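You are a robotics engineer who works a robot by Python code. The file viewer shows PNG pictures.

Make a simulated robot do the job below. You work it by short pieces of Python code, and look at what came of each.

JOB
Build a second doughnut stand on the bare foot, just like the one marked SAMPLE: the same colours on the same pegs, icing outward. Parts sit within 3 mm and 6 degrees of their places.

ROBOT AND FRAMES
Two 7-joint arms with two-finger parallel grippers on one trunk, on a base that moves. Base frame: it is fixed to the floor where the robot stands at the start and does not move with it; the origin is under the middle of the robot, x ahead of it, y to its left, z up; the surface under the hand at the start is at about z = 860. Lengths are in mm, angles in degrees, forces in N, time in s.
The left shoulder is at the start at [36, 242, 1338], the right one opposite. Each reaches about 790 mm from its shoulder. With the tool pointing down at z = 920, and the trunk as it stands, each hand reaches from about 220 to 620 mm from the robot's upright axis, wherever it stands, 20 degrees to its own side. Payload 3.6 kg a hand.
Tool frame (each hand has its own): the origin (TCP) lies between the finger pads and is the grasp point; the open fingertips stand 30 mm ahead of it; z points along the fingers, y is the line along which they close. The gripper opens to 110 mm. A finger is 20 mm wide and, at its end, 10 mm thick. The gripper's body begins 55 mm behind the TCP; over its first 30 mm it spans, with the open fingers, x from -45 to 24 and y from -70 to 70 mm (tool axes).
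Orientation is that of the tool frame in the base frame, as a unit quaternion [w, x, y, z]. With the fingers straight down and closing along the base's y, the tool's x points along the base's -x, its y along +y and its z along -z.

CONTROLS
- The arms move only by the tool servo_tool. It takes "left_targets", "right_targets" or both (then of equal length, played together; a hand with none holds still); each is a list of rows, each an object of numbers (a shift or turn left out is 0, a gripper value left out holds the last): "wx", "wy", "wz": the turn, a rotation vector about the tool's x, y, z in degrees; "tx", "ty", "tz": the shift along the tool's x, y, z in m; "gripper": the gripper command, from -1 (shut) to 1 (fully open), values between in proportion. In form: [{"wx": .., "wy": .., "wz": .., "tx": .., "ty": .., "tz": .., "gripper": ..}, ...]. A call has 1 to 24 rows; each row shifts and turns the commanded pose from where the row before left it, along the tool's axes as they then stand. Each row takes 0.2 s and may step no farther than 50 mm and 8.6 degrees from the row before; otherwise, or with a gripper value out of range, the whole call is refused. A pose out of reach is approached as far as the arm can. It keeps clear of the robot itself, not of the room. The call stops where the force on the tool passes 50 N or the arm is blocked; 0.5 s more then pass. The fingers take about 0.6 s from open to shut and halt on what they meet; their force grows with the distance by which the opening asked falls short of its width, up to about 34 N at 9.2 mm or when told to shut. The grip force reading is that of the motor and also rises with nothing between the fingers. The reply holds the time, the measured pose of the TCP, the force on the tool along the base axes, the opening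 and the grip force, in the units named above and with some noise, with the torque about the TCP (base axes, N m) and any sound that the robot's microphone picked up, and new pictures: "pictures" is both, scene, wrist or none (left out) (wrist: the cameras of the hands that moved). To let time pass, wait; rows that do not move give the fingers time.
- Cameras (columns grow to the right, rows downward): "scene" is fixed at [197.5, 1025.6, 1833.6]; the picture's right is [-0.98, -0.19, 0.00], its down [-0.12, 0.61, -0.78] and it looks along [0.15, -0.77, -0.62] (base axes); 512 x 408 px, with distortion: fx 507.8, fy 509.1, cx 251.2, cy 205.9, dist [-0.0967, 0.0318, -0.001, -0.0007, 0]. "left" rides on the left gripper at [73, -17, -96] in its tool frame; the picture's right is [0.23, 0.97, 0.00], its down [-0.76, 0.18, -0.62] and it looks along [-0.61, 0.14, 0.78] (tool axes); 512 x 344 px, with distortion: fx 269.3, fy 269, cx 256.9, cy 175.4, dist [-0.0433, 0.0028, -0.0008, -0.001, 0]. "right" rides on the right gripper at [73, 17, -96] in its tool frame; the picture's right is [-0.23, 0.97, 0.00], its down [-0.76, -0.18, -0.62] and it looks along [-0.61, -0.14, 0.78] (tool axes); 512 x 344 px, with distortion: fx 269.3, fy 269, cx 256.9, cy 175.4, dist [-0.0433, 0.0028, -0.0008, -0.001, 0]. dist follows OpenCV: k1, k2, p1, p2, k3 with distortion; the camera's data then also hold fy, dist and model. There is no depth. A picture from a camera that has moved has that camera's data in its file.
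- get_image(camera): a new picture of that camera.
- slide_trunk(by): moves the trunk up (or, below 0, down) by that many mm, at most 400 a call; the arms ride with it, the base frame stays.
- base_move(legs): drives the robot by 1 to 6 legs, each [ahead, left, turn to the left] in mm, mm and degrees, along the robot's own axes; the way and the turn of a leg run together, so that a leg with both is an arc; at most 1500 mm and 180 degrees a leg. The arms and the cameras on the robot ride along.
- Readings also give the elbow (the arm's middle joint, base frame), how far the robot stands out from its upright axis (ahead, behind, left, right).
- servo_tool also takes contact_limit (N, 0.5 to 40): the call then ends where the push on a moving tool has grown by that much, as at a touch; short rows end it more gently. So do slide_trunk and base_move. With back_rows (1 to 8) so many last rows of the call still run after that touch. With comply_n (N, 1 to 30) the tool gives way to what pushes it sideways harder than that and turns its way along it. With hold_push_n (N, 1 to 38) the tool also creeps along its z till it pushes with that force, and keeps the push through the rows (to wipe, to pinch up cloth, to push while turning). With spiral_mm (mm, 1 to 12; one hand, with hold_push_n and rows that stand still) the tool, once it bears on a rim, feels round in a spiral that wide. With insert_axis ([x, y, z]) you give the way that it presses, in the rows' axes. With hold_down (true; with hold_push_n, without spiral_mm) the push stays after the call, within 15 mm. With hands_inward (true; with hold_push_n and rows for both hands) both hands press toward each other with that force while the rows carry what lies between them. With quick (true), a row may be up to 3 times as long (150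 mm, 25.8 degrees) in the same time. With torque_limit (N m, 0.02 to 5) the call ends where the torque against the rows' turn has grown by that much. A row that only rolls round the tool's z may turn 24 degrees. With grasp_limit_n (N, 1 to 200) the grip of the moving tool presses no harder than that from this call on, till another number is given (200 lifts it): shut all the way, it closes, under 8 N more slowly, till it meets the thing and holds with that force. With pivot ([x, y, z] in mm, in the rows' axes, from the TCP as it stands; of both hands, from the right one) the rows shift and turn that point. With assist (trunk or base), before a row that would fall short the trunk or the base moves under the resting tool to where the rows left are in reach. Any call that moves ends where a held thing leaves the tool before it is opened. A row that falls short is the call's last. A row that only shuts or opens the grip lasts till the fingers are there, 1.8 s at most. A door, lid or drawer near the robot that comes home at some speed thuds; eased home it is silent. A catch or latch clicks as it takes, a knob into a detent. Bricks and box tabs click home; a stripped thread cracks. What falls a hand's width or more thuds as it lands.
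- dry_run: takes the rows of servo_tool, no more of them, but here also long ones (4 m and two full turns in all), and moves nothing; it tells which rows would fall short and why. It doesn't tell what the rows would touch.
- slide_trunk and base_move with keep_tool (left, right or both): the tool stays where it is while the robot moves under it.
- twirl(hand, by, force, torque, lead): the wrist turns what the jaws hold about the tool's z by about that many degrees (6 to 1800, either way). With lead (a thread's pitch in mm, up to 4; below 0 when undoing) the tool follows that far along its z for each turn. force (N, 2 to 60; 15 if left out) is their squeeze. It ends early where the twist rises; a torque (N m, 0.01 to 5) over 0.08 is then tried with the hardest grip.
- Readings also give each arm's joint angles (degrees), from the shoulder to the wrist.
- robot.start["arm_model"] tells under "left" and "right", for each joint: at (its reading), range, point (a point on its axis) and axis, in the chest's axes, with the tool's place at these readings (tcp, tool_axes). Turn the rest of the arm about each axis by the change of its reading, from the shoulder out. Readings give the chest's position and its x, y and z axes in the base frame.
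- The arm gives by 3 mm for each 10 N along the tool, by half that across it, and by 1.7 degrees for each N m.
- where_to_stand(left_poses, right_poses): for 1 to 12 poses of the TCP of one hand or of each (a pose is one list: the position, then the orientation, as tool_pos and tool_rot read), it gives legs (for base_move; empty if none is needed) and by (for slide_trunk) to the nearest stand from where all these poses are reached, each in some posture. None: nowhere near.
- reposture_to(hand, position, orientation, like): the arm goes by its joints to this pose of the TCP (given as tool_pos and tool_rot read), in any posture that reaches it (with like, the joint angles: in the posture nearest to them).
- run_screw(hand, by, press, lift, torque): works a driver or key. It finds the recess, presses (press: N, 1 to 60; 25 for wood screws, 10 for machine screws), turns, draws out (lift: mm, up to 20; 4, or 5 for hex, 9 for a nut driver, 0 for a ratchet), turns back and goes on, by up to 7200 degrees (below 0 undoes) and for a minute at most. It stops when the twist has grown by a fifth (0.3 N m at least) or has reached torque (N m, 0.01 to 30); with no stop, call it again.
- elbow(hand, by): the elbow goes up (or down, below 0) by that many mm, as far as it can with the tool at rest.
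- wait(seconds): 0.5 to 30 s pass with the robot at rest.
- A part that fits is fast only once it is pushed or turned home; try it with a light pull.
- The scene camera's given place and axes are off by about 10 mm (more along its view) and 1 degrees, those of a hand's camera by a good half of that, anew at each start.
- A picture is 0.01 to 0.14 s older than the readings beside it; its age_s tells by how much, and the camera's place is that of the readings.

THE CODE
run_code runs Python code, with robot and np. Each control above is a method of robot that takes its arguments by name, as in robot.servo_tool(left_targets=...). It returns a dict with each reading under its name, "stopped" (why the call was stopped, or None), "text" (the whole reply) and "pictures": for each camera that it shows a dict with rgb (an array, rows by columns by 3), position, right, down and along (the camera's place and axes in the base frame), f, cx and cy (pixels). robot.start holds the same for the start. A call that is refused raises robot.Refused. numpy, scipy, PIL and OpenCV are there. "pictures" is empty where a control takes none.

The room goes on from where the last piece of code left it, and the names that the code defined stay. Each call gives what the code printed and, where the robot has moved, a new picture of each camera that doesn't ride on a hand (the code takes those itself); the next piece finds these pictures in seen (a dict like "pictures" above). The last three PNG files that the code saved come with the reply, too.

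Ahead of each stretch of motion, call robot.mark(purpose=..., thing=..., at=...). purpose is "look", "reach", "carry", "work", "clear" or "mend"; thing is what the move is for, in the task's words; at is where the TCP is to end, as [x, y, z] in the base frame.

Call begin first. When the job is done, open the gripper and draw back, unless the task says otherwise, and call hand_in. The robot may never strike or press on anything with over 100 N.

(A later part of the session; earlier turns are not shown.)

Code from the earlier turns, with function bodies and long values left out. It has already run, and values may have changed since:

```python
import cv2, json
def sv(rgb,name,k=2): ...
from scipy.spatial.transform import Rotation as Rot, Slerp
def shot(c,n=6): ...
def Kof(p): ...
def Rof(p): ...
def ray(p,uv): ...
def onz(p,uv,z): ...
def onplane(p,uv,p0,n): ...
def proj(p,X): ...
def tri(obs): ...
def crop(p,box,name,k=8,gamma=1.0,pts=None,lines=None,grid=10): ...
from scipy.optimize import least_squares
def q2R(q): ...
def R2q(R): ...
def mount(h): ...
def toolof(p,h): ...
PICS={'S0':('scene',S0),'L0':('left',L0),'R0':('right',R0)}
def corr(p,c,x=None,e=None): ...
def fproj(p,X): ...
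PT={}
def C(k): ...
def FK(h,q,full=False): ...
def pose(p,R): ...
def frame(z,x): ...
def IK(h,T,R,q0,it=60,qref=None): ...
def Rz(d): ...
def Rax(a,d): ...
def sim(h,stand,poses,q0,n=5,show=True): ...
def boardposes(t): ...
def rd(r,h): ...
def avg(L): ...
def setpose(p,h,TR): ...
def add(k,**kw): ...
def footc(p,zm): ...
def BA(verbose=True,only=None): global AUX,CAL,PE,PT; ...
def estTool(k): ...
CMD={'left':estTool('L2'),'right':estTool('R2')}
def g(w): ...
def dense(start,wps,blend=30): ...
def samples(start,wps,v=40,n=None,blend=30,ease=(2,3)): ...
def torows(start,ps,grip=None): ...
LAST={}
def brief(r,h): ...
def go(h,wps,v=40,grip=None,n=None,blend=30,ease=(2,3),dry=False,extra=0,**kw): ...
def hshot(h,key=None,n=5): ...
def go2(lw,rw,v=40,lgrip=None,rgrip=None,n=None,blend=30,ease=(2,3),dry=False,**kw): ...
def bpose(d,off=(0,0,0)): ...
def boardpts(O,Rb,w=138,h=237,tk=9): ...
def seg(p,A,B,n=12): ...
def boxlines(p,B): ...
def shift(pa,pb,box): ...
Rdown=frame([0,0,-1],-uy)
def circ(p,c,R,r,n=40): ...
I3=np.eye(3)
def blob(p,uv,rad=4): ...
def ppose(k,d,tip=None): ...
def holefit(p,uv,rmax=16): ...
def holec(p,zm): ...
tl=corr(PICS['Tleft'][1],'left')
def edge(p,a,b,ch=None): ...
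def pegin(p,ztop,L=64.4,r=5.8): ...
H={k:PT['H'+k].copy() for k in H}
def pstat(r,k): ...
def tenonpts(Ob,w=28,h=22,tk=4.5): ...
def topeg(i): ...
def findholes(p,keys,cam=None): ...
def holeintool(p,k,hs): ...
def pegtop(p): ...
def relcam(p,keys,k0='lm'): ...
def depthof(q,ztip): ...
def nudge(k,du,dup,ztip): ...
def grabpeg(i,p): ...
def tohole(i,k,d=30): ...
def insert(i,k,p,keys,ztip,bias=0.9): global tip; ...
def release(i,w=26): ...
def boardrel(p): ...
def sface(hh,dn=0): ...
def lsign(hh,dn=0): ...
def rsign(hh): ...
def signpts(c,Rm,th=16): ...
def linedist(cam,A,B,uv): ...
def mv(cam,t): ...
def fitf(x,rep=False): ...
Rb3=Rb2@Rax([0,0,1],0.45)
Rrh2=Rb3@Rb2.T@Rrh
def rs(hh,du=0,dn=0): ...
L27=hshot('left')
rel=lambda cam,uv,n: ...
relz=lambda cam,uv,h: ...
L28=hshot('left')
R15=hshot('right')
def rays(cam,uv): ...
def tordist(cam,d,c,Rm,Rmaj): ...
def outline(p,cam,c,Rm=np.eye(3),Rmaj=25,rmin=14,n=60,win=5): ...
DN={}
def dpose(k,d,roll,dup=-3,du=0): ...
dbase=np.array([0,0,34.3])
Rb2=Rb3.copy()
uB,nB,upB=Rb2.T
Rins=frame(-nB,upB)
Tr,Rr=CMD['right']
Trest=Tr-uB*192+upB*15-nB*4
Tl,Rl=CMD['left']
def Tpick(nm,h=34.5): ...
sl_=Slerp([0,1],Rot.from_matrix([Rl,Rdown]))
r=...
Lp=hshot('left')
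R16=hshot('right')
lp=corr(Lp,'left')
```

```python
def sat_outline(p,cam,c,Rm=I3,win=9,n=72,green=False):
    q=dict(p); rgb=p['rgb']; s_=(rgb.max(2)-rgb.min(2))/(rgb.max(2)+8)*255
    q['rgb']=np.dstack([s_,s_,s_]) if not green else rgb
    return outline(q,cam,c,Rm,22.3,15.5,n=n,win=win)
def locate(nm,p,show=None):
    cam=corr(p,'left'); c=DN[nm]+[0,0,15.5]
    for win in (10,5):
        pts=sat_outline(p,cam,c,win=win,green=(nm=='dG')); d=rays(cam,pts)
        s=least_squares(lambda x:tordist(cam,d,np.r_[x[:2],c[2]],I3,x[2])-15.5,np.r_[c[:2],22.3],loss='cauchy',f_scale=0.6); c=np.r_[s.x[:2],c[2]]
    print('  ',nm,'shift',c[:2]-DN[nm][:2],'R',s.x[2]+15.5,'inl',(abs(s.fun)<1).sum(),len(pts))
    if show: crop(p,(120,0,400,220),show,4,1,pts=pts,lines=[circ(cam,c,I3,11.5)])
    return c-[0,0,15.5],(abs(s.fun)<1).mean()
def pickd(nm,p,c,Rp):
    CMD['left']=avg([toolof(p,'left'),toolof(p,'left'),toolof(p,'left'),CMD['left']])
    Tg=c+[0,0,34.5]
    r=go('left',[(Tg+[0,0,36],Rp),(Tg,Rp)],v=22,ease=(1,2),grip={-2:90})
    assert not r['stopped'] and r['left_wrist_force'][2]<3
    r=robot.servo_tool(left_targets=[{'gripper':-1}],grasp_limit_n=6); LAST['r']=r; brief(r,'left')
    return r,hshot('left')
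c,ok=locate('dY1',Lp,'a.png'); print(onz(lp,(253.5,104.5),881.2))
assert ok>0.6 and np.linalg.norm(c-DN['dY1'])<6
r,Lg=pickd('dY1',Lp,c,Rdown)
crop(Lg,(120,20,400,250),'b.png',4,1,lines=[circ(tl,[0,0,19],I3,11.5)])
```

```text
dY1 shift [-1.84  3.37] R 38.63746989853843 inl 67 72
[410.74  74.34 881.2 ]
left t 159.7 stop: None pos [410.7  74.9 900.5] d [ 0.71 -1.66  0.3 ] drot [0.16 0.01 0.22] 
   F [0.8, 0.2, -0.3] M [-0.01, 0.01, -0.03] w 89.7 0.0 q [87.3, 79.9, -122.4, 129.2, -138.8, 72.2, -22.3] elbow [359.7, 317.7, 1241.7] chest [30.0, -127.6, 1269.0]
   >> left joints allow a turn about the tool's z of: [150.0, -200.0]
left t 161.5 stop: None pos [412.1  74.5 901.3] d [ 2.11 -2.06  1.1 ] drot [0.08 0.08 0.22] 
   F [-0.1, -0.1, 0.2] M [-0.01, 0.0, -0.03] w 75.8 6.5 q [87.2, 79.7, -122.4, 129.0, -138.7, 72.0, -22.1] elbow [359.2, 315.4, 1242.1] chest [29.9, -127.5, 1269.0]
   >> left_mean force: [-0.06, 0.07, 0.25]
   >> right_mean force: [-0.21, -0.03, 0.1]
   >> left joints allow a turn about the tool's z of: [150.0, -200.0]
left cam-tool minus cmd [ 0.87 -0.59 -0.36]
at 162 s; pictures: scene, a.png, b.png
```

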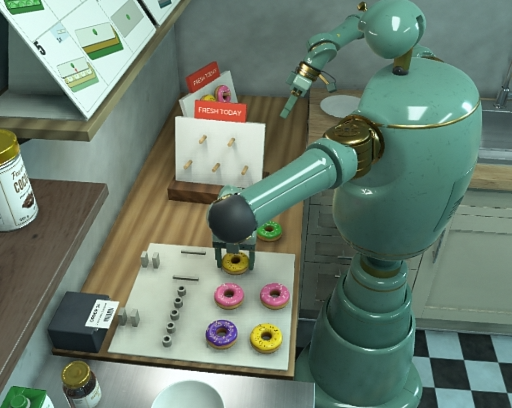

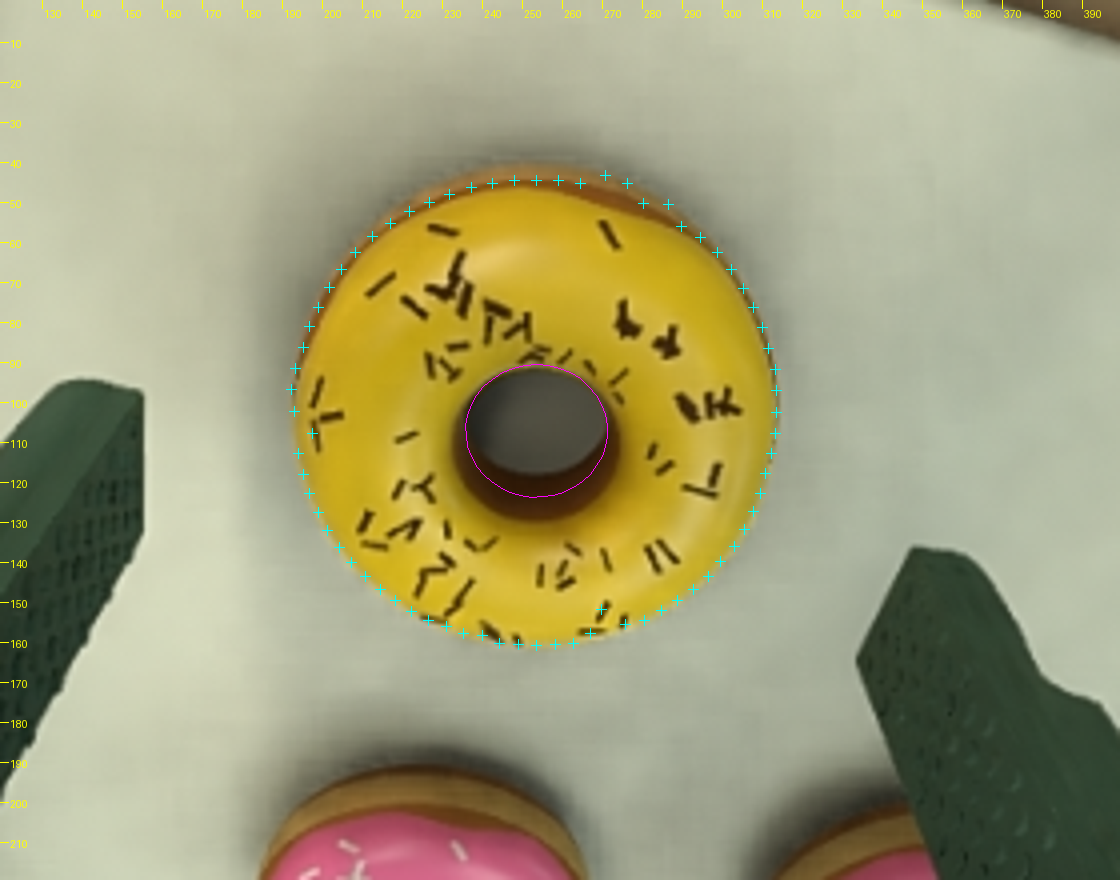

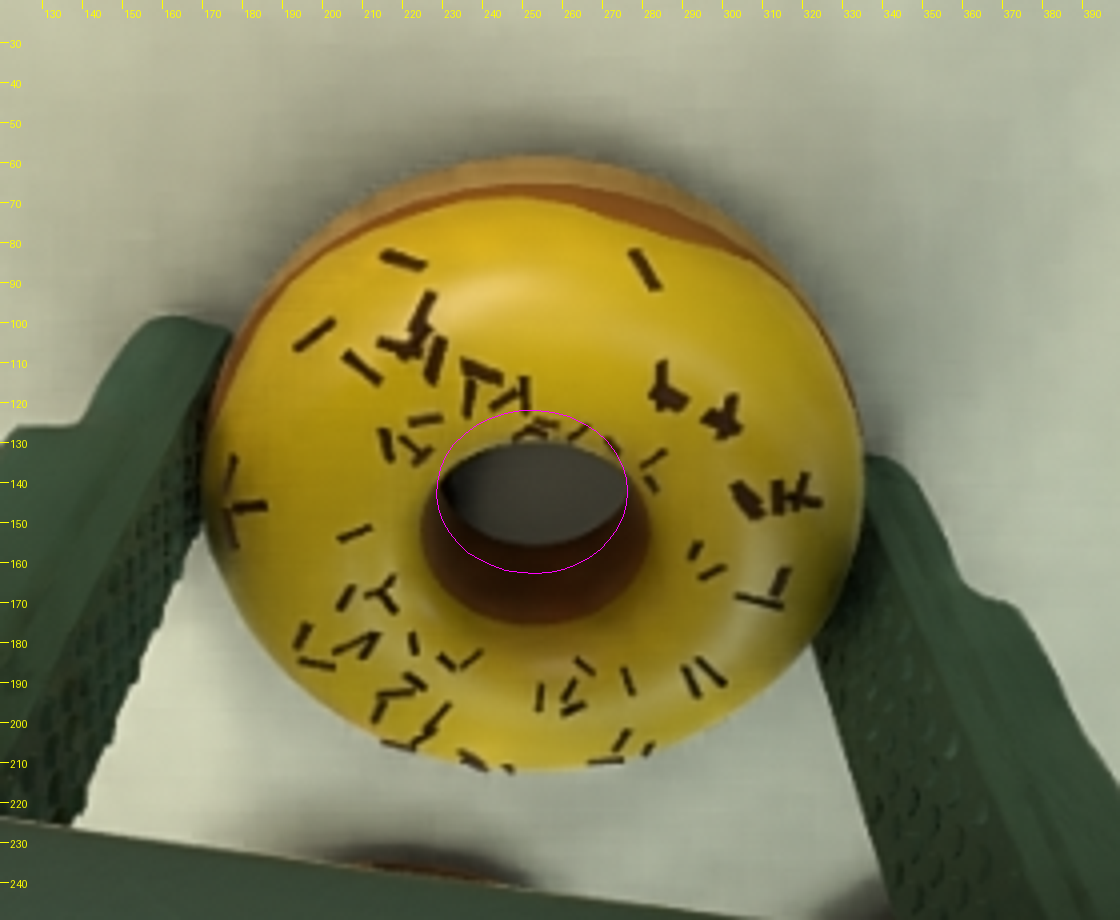

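```python
COL={'dY1':'yellow','dY2':'yellow','dP1':'pink','dP2':'pink','dG':'green'}; WH={'ll':'lower left','lm':'lower middle','lr':'lower right','ul':'upper left','ur':'upper right'}
def carryW(k,roll,d=66,lift=55):
    Tg,Rp=CMD['left']; Te,Re=dpose(k,105,roll); sl_=Slerp([0,1],Rot.from_matrix([Rp,Re]))
    mid=(Tg+Te)/2; mid[2]=max(1000,(Te[2]+965)/2)
    return [(Tg+[0,0,lift],Rp),(mid,sl_(0.55).as_matrix()),(Te,Re),dpose(k,d,roll)]
dbase=np.array([-0.3,0,34.8])
robot.mark(purpose='carry',thing='yellow doughnut onto the lower middle peg',at=dpose('lm',0,0,-6)[0].tolist())
r=go2(carryW('lm',0),[CMD['right']],v=34,blend=45,ease=(2,4),rgrip={0:110})
Lc=hshot('left');R17=hshot('right')
crop(Lc,(60,0,460,250),'a.png',3.5,1,lines=[circ(tl,[0,0,19],I3,11.5)]+boardrel(Lc)[1])
crop(R17,(220,20,400,200),'b.png',6,1)
print(shift(Lg,Lc,(200,80,310,125)))
```

```text
left t 165.2 stop: None pos [ 535.7 -165.2  993.7] d [ 1.31 -2.04 -0.52] drot [ 0.44 -0.1   0.23] 
   F [0.1, -0.7, -0.4] M [0.01, -0.03, -0.01] w 75.8 6.8 q [60.4, 61.1, -84.9, 96.9, -18.4, 27.0, -114.4] elbow [403.9, 246.8, 1171.8] chest [29.4, -128.4, 1269.1]
   >> left joints allow a turn about the tool's z of: [80.0, -340.0]
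   >> right joints allow a turn about the tool's z of: [340.0, -50.0]
right t 165.2 stop: None pos [ 325.9 -328.7 1154.8] d [-0.54  1.07 -1.38] drot [-0.    0.1  -0.17] 
   F [0.2, -0.6, 0.1] M [-0.03, 0.02, 0.03] w 109.8 0.1 q [109.3, 38.7, -94.3, 129.0, -115.6, 72.6, -128.2] elbow [88.6, -621.6, 1328.8] chest [29.4, -128.4, 1269.1]
   >> left joints allow a turn about the tool's z of: [80.0, -340.0]
   >> right joints allow a turn about the tool's z of: [340.0, -50.0]
left cam-tool minus cmd [ 1.25 -0.17 -0.64]
right cam-tool minus cmd [ 0.18  1.16 -2.67]
(array([-0.09, -0.03]), 0.876)
at 165 s; pictures: scene, a.png, b.png
```

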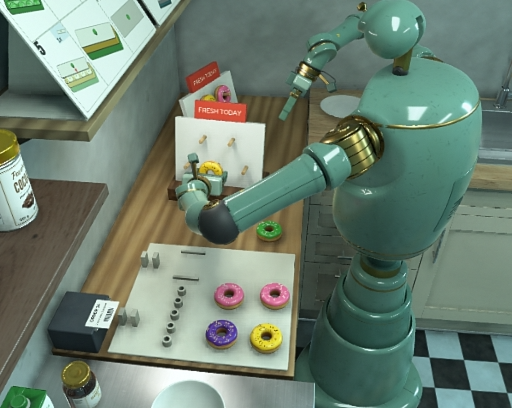

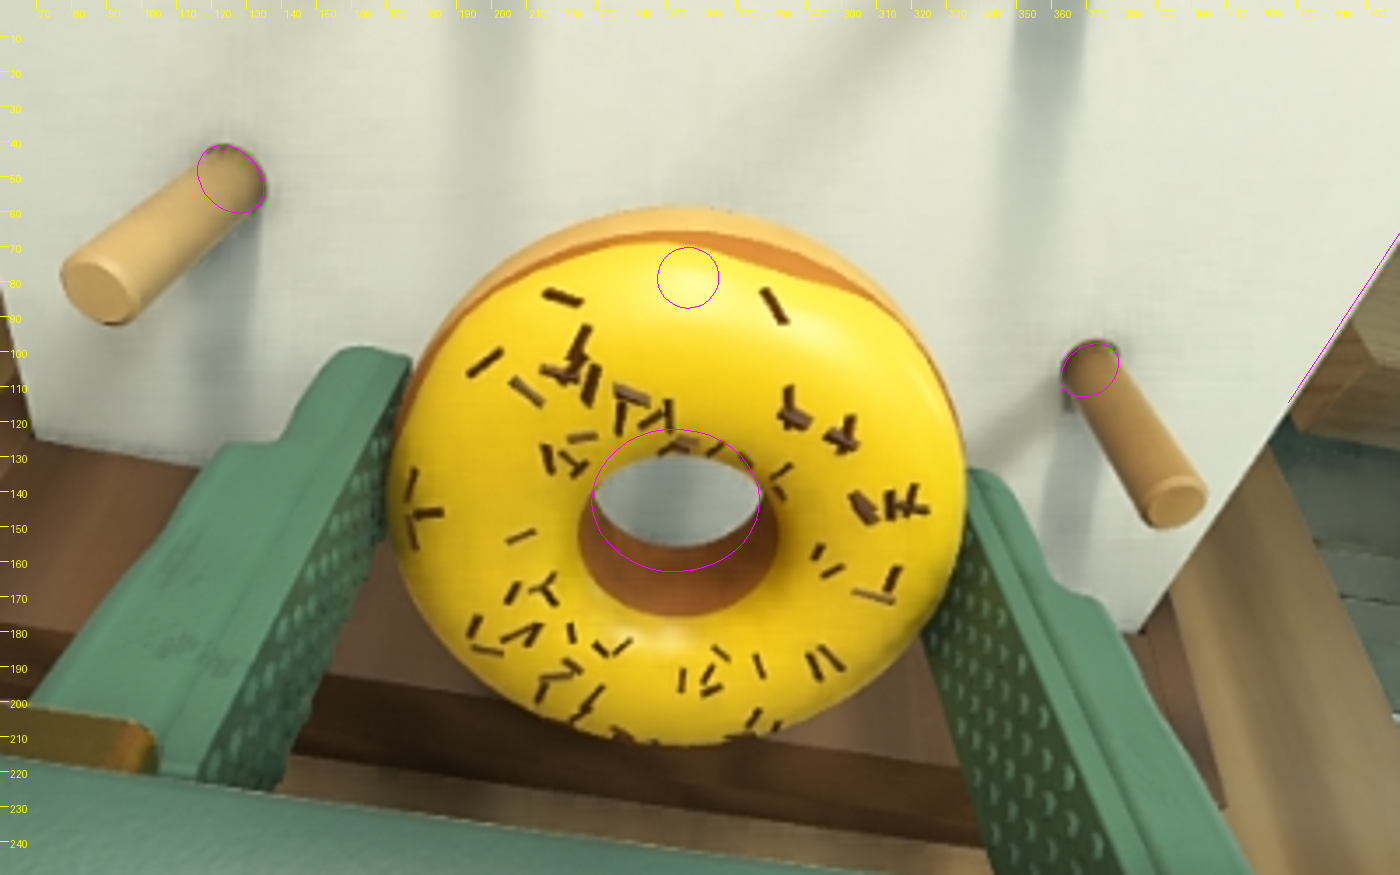

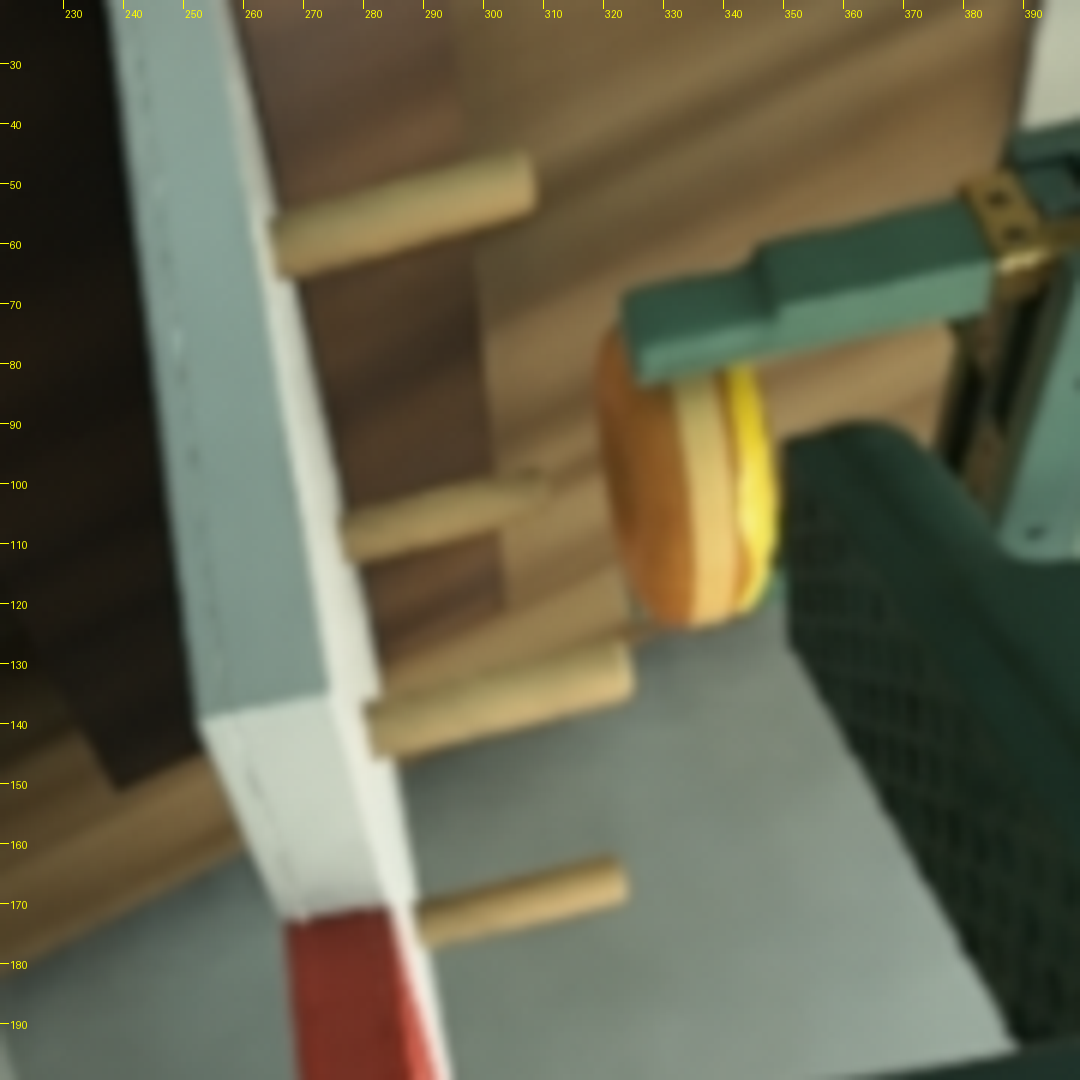

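```python
r17=corr(R17,'right')
for k,b,e in (('lr',(265.5,61),(308.3,49.7)),('lm',(277,109.3),(310.5,101.3)),('ur',(281.3,141.7),(324.6,131.3)),('ul',(289.3,174.2),(323.6,165.6))):
    print(k,Rb2.T@(onplane(r17,b,H[k],uB)-H[k]),Rb2.T@(onplane(r17,e,H[k],uB)-H[k]))
def hang(nm,k,roll,p,du=0):
    CMD['left']=avg([toolof(p,'left'),toolof(p,'left'),CMD['left']])
    robot.mark(purpose='carry',thing=f'{COL[nm]} doughnut onto the {WH[k]} peg',at=dpose(k,0,roll,-6)[0].tolist())
    r=go('left',[dpose(k,52,roll,-3.3,du),dpose(k,25,roll,-3.3,du),dpose(k,5,roll,-5.8,du/3),dpose(k,-7,roll,-5.8,du/3)],v=5,ease=(0,2),blend=5,contact_limit=3)
    T,R=rd(r,'left'); print('   base rel hole',Rb2.T@(T+R@dbase-H[k]),'F',Rb2.T@r['left_wrist_force'])
    return r,hshot('left'),hshot('right')
r,Lq,Rq=hang('dY1','lm',0,Lc,0.3)
crop(Lq,(120,20,400,250),'a.png',3.5,1);crop(Rq,(220,20,400,200),'b.png',6,1)
```

```text
lr [-0.   -0.98 -0.23] [-0.   50.08 -1.82]
lm [-0.   -0.18 -0.33] [ 0.   49.44 -1.58]
ur [ 0.   -0.64  1.05] [ 0.   50.57 -1.15]
ul [ 0.   -0.25  0.82] [ 0.   50.74 -2.67]
left t 169.0 stop: stopped in row 16 (left hand): the force on the tool changed by as much as was asked; the commanded pose now lies on the row's line, as far along as the tool got pos [ 535.1 -228.5  971.8] d [0.87 3.78 1.24] drot [ 0.03 -0.15  0.16] 
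   F [0.2, 0.3, -0.6] M [0.02, 0.03, 0.0] w 75.8 7.5 q [60.0, 49.7, -84.8, 89.8, -19.0, 22.4, -112.4] elbow [417.5, 193.0, 1141.0] chest [29.3, -128.2, 1269.1]
   >> left joints allow a turn about the tool's z of: [90.0, -350.0]
   >> stopped in row 16 (left hand): the force on the tool changed by as much as was asked; the commanded pose now lies on the row's line, as far along as the tool got
   base rel hole [ 1.08 -3.02 -5.72] F [ 0.2   0.12 -0.66]
left cam-tool minus cmd [ 0.24  0.2  -0.99]
right cam-tool minus cmd [ 0.18  3.53 -2.1 ]
at 169 s; pictures: scene, a.png, b.png
```

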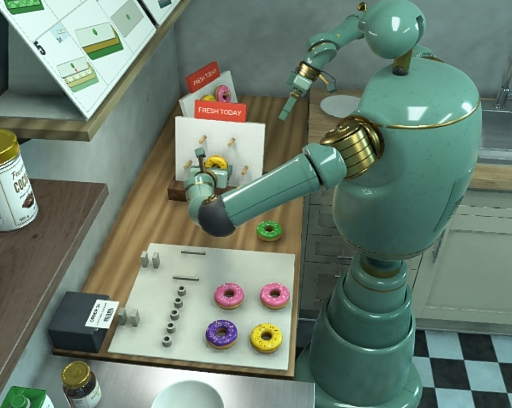

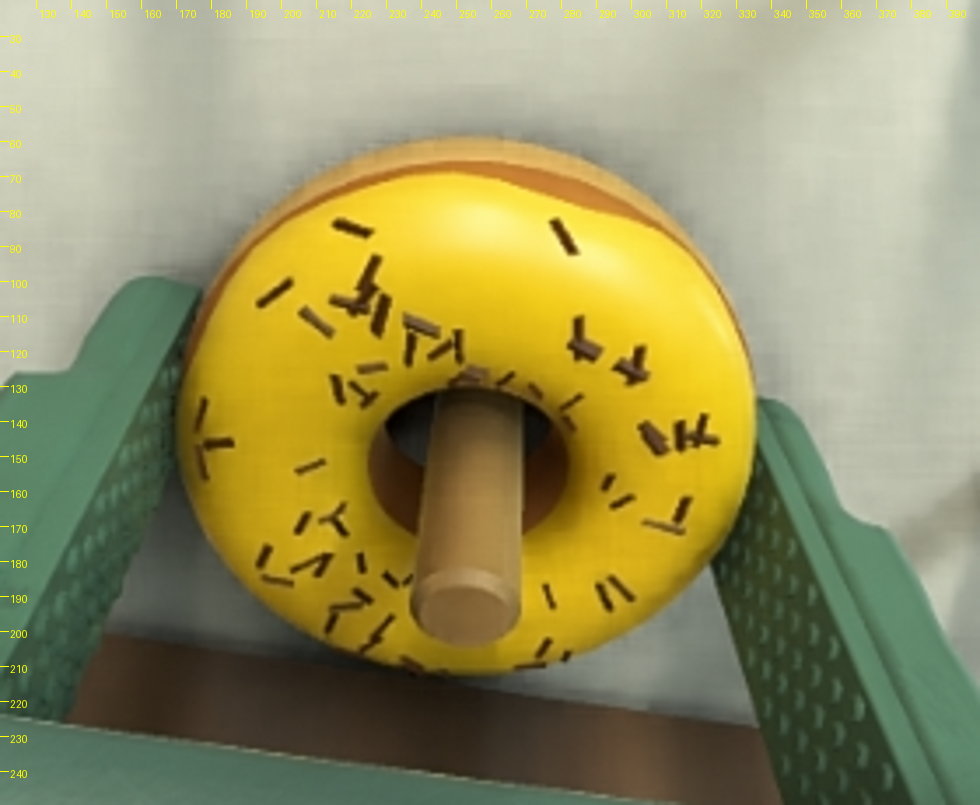

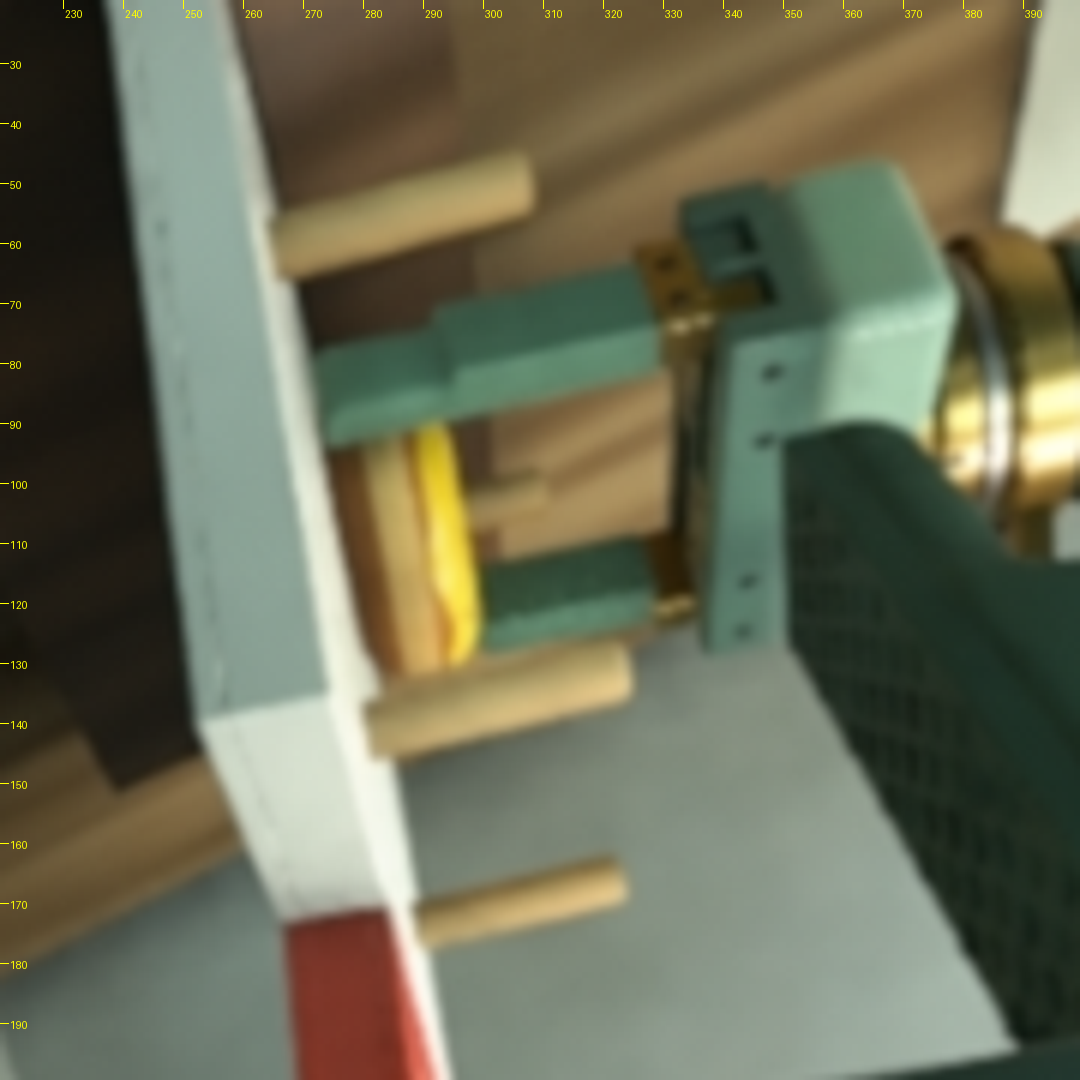

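```python
def letgo(nm,w=86):
    T,R=CMD['left']
    robot.mark(purpose='clear',thing=COL[nm]+' doughnut',at=(T+nB*66).tolist())
    r=robot.servo_tool(left_targets=[{'gripper':g(w)}]); LAST['r']=r
    r=go('left',[(T+nB*66,R)],v=26,ease=(1,0))
    return hshot('left'),hshot('right')
def reachW(nm,Rp,h=88):
    T,R=CMD['left']; Te=Tpick(nm,h+30); sl_=Slerp([0,1],Rot.from_matrix([R,Rp])); mid=(T+Te)/2; mid[2]=max(mid[2],1005)
    dxy=(T-Te)*[1,1,0]; dxy*=10/np.linalg.norm(dxy)
    return [(mid,sl_(0.5).as_matrix()),(Te+dxy,Rp),(Tpick(nm,h),Rp)]
def reachd(nm,k,Rp,h=88,W=None,**kw):
    robot.mark(purpose='reach',thing=f'{COL[nm]} doughnut for the {WH[k]} peg',at=Tpick(nm).tolist())
    r=go('left',W or reachW(nm,Rp,h),v=38,blend=60,ease=(1,4),grip={3:94},**kw)
    return r,hshot('left')
Lr,Rr_=letgo('dY1')
Rp=Rz(-25)@Rdown
go('left',reachW('dY2',Rp)+[(Tpick('dY2'),Rp)],dry=True)
crop(Lr,(60,0,460,250),'a.png',3,1,lines=boardrel(Lr)[1]);crop(Rr_,(220,20,400,200),'b.png',6,1)
```

```text
left t 170.8 stop: None pos [ 534.9 -165.3  992.2] d [-0.44 -0.02  1.43] drot [ 0. -0. -0.] 
   F [-1.4, 0.5, 0.0] M [0.0, 0.02, 0.02] w 85.5 0.0 q [58.2, 60.6, -82.4, 96.5, -19.9, 27.5, -114.0] elbow [400.5, 245.1, 1164.2] chest [29.3, -128.3, 1269.1]
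   >> left joints allow a turn about the tool's z of: [80.0, -340.0]
left cam-tool minus cmd [-0.29  0.16  0.61]
right cam-tool minus cmd [ 0.17  3.33 -2.21]
18 rows
every row is in reach
at 171 s; pictures: scene, a.png, b.png
```

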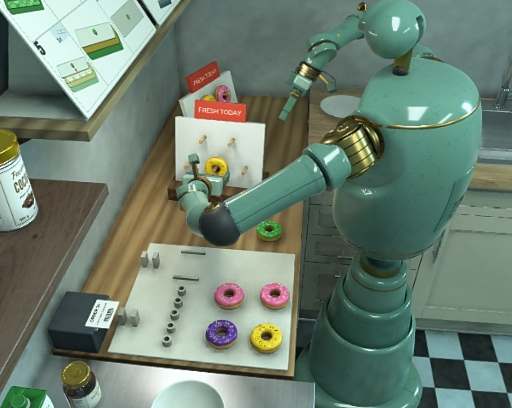

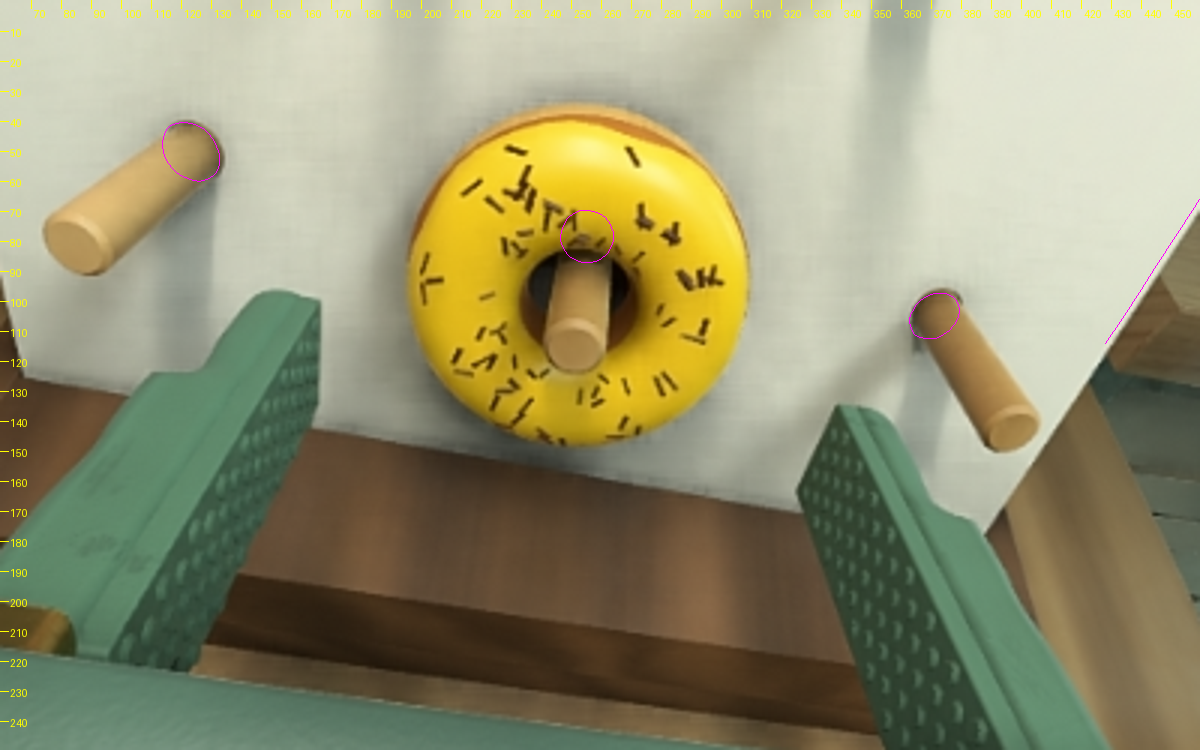

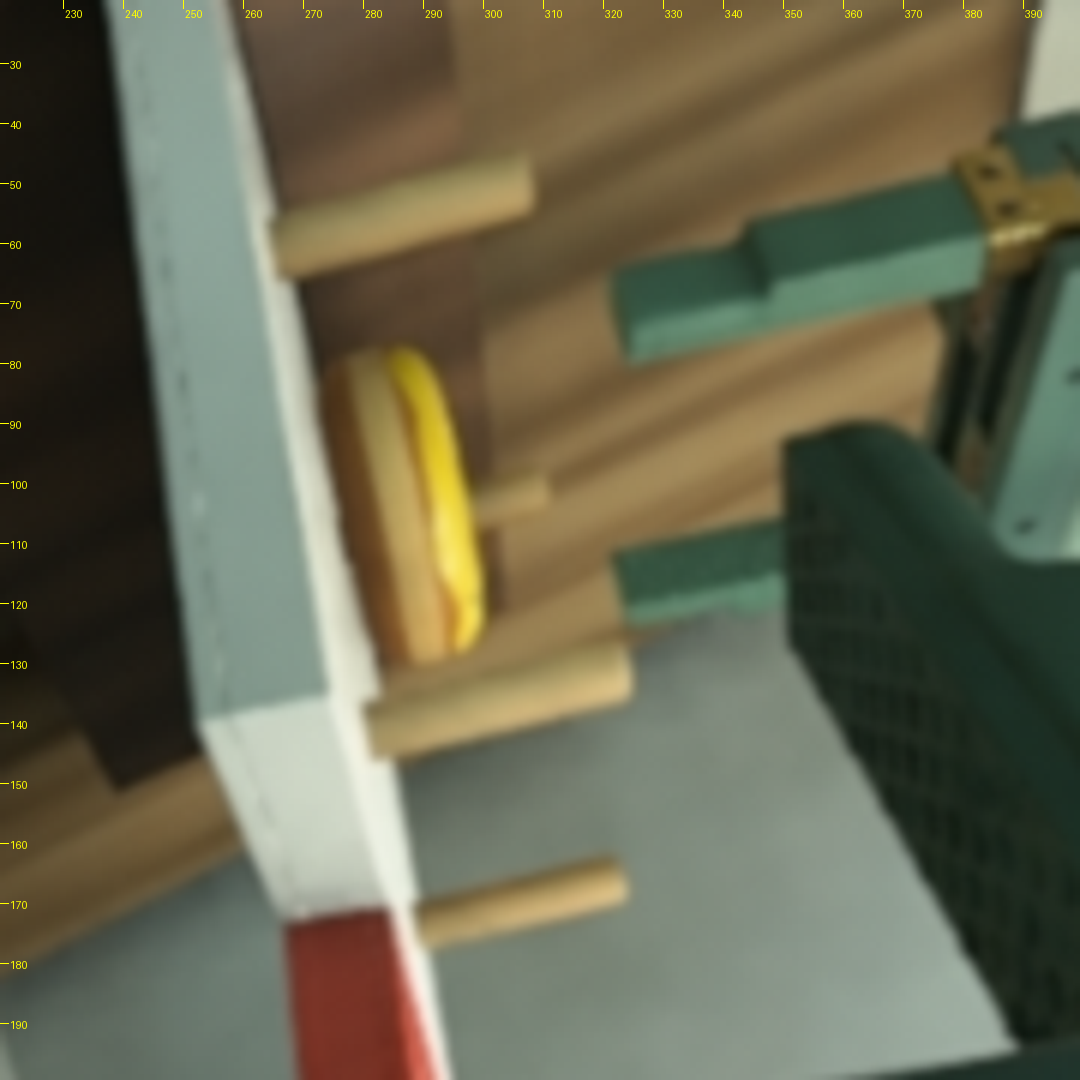

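```python
def hang(nm,k,roll,p,du=0):
    CMD['left']=avg([toolof(p,'left'),toolof(p,'left'),CMD['left']])
    robot.mark(purpose='carry',thing=f'{COL[nm]} doughnut onto the {WH[k]} peg',at=dpose(k,0,roll,-7.5)[0].tolist())
    r=go('left',[dpose(k,52,roll,-3.5,du-.5),dpose(k,22,roll,-4,du-.5),dpose(k,1,roll,-7.3,du/3-.5),dpose(k,-9,roll,-7.3,du/3-.5)],v=5,ease=(0,2),blend=5,contact_limit=3)
    T,R=rd(r,'left'); print('   base rel hole',Rb2.T@(T+R@dbase-H[k]),'F',Rb2.T@r['left_wrist_force'])
    return r,hshot('left'),hshot('right')
def window(p,cam,c):
    uv=fproj(cam,c)[0]; rgb=p['rgb']; s_=(rgb.max(2)-rgb.min(2))/(rgb.max(2)+8)
    from scipy.ndimage import label
    m=(s_<0.3)&(rgb.max(2)>35); lb,_=label(m); l=lb[int(uv[1]),int(uv[0])]; yy,xx=np.where(lb==l)
    return ((xx.min()+xx.max())/2,(yy.min()+yy.max())/2),len(xx)
def fetch(nm,k,Rp,roll,p):
    global dbase
    c,ok=locate(nm,p,'a.png')
    if nm!='dG': c=c+Rp@np.array([1.5,-0.3,0])
    assert ok>0.5 and np.linalg.norm(c-DN[nm])<6
    r,Lg=pickd(nm,p,c,Rp)
    assert 70<r['left_gripper_width']<80
    dbase=np.array([-0.3,0,toolof(Lg,'left')[0][2]-DN[nm][2]])
    return Lg
def carryd(nm,k,roll,W=None):
    robot.mark(purpose='carry',thing=f'{COL[nm]} doughnut onto the {WH[k]} peg',at=dpose(k,0,roll,-7.5)[0].tolist())
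    r=go('left',W or carryW(k,roll),v=34,blend=45,ease=(2,4))
    Lc=hshot('left');Rc_=hshot('right')
    crop(Lc,(60,0,460,250),'b.png',3.2,1,lines=[circ(tl,[0,0,dbase[2]-15.8],I3,11.5)]+boardrel(Lc)[1]); crop(Rc_,(220,20,400,200),'c.png',4,1)
    return r,Lc,Rc_
r,Lp=reachd('dY2','ul',Rp)
assert not r['stopped']
Lg=fetch('dY2','ul',Rp,0,Lp)
go('left',carryW('ul',0),dry=True)
crop(Lg,(120,20,400,250),'b.png',3,1,lines=[circ(tl,[0,0,dbase[2]-15.8],I3,11.5)])
```

```text
left t 174.8 stop: None pos [291.3 305.3 951.8] d [ 0.81 -1.07 -1.9 ] drot [0.03 0.16 0.06] 
   F [0.1, -0.1, -0.8] M [0.02, 0.0, 0.03] w 93.8 0.1 q [63.3, 132.9, -111.6, 133.2, -120.0, 50.3, -94.6] elbow [114.6, 377.1, 1357.3] chest [29.0, -128.0, 1269.5]
   >> left joints allow a turn about the tool's z of: [160.0, -290.0]
left cam-tool minus cmd [ 3.59 -0.29 -1.34]
   dY2 shift [1.18 2.43] R 38.38630020370435 inl 64 72
left t 176.0 stop: None pos [291.5 306.3 899.1] d [ 0.09 -0.99 -1.1 ] drot [ 0.06 -0.09  0.06] 
   F [0.0, 0.5, -0.8] M [0.0, 0.0, -0.02] w 89.7 0.1 q [69.7, 125.6, -123.6, 127.4, -128.7, 45.4, -86.4] elbow [135.8, 385.9, 1319.5] chest [29.1, -128.1, 1269.0]
   >> left joints allow a turn about the tool's z of: [150.0, -290.0]
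left t 177.4 stop: None pos [291.4 307.1 899.5] d [-0.01 -0.19 -0.7 ] drot [0.03 0.16 0.06] 
   F [-1.0, 0.4, -0.1] M [0.01, 0.01, 0.04] w 75.7 4.1 q [69.5, 125.6, -123.3, 127.3, -128.2, 45.5, -86.7] elbow [137.7, 387.8, 1321.4] chest [29.1, -128.3, 1269.0]
   >> left_mean force: [0.0, 0.03, 0.07]
   >> right_mean force: [-0.03, 0.06, 0.12]
   >> left joints allow a turn about the tool's z of: [150.0, -290.0]
left cam-tool minus cmd [ 1.94  0.57 -0.31]
19 rows
every row is in reach
at 177 s; pictures: scene, a.png, b.png
```

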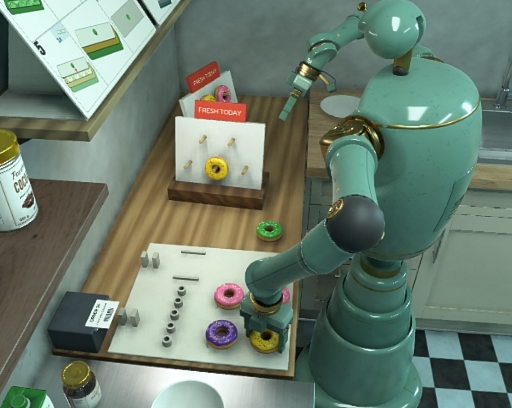

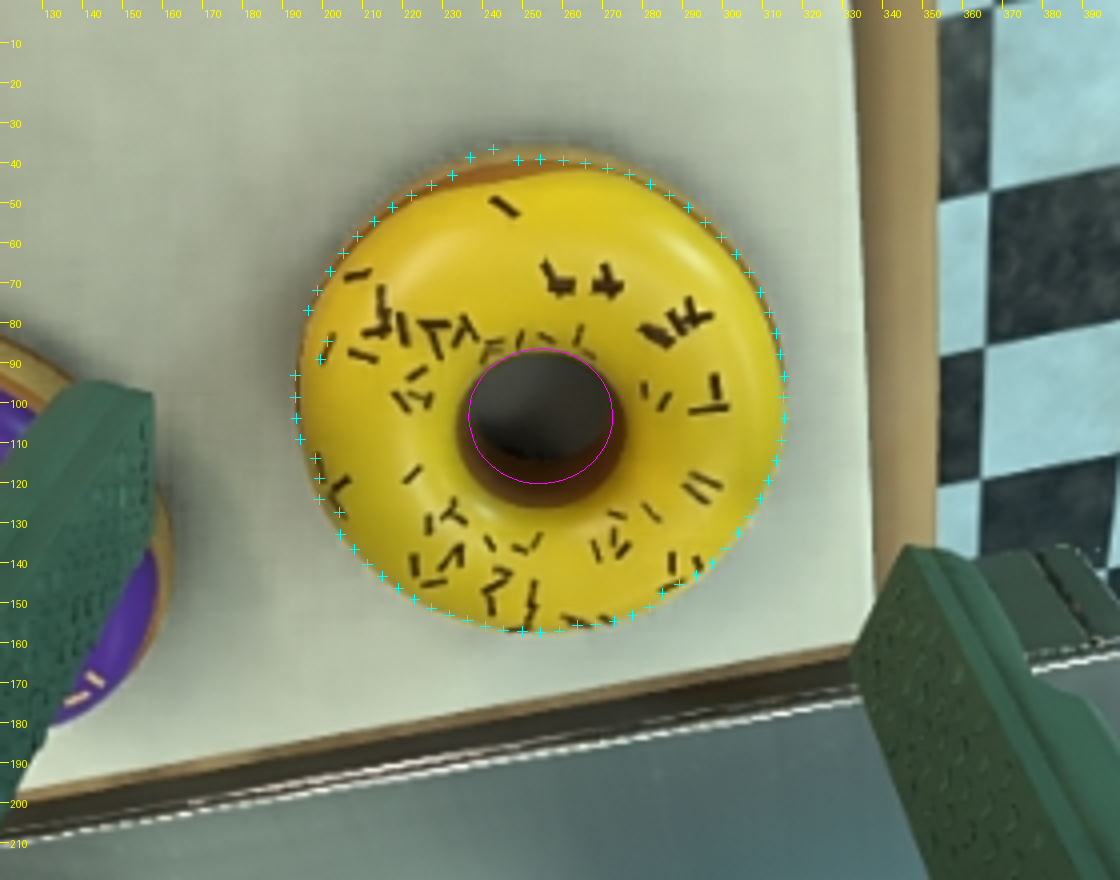

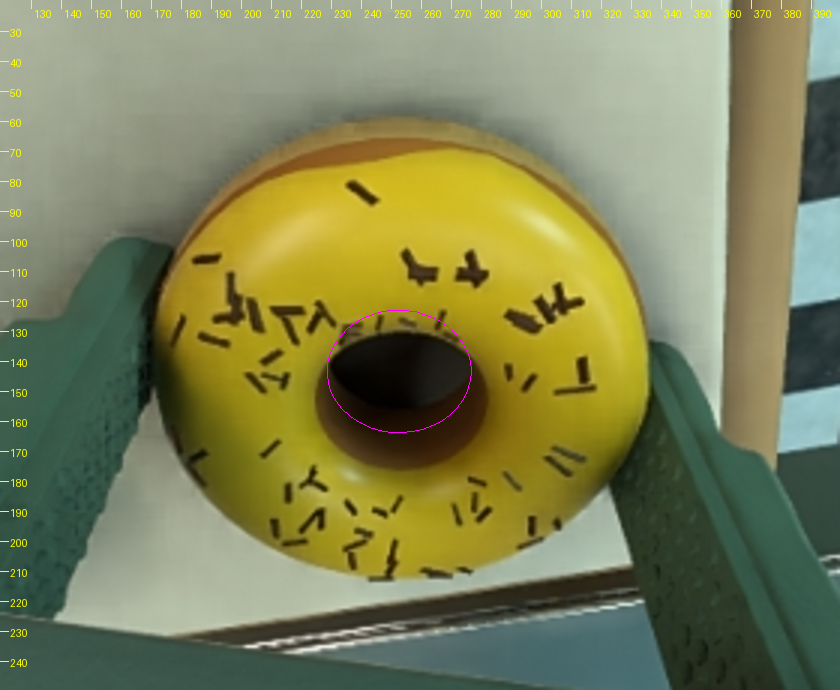

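```python
r,Lc,Rc_=carryd('dY2','ul',0)
sh_=shift(Lg,Lc,(200,80,310,125)); print(sh_)
if not r['stopped'] and np.abs(sh_[0]).max()<1.5 and r['left_gripper_width']>70:
    r,Lq,Rq=hang('dY2','ul',0,Lc,0)
    crop(Lq,(120,20,400,250),'a.png',3,1);crop(Rq,(220,60,400,220),'c.png',5,1)
```

```text
left t 182.6 stop: None pos [ 578.4 -188.4 1078. ] d [-0.68  0.14  2.54] drot [-0.03  0.18 -0.08] 
   F [-0.2, -0.5, -0.6] M [0.0, 0.0, 0.03] w 75.7 4.0 q [77.0, 59.1, -90.3, 93.8, -26.1, 30.8, -97.5] elbow [425.9, 225.3, 1210.9] chest [29.3, -128.2, 1269.3]
   >> left joints allow a turn about the tool's z of: [90.0, -320.0]
left cam-tool minus cmd [-0.25  0.61  2.  ]
right cam-tool minus cmd [ 0.28  3.53 -2.1 ]
(array([-0.01,  0.17]), 0.955)
left t 186.4 stop: stopped in row 17 (left hand): the force on the tool changed by as much as was asked; the commanded pose now lies on the row's line, as far along as the tool got pos [ 578.3 -253.  1052.1] d [-0.02  6.14  2.31] drot [-0.03  0.18 -0.08] 
   F [0.7, 2.0, -0.4] M [-0.01, -0.01, -0.05] w 75.7 4.0 q [74.9, 47.9, -89.8, 86.6, -26.5, 26.1, -95.9] elbow [442.1, 170.6, 1185.4] chest [29.3, -128.1, 1269.3]
   >> left joints allow a turn about the tool's z of: [100.0, -330.0]
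   >> stopped in row 17 (left hand): the force on the tool changed by as much as was asked; the commanded pose now lies on the row's line, as far along as the tool got
   base rel hole [-0.62 -2.45 -6.83] F [ 0.69  1.8  -0.96]
left cam-tool minus cmd [-0.14  0.04  0.53]
right cam-tool minus cmd [ 0.28  3.52 -2.1 ]
at 186 s; pictures: scene, b.png, a.png, c.png
```

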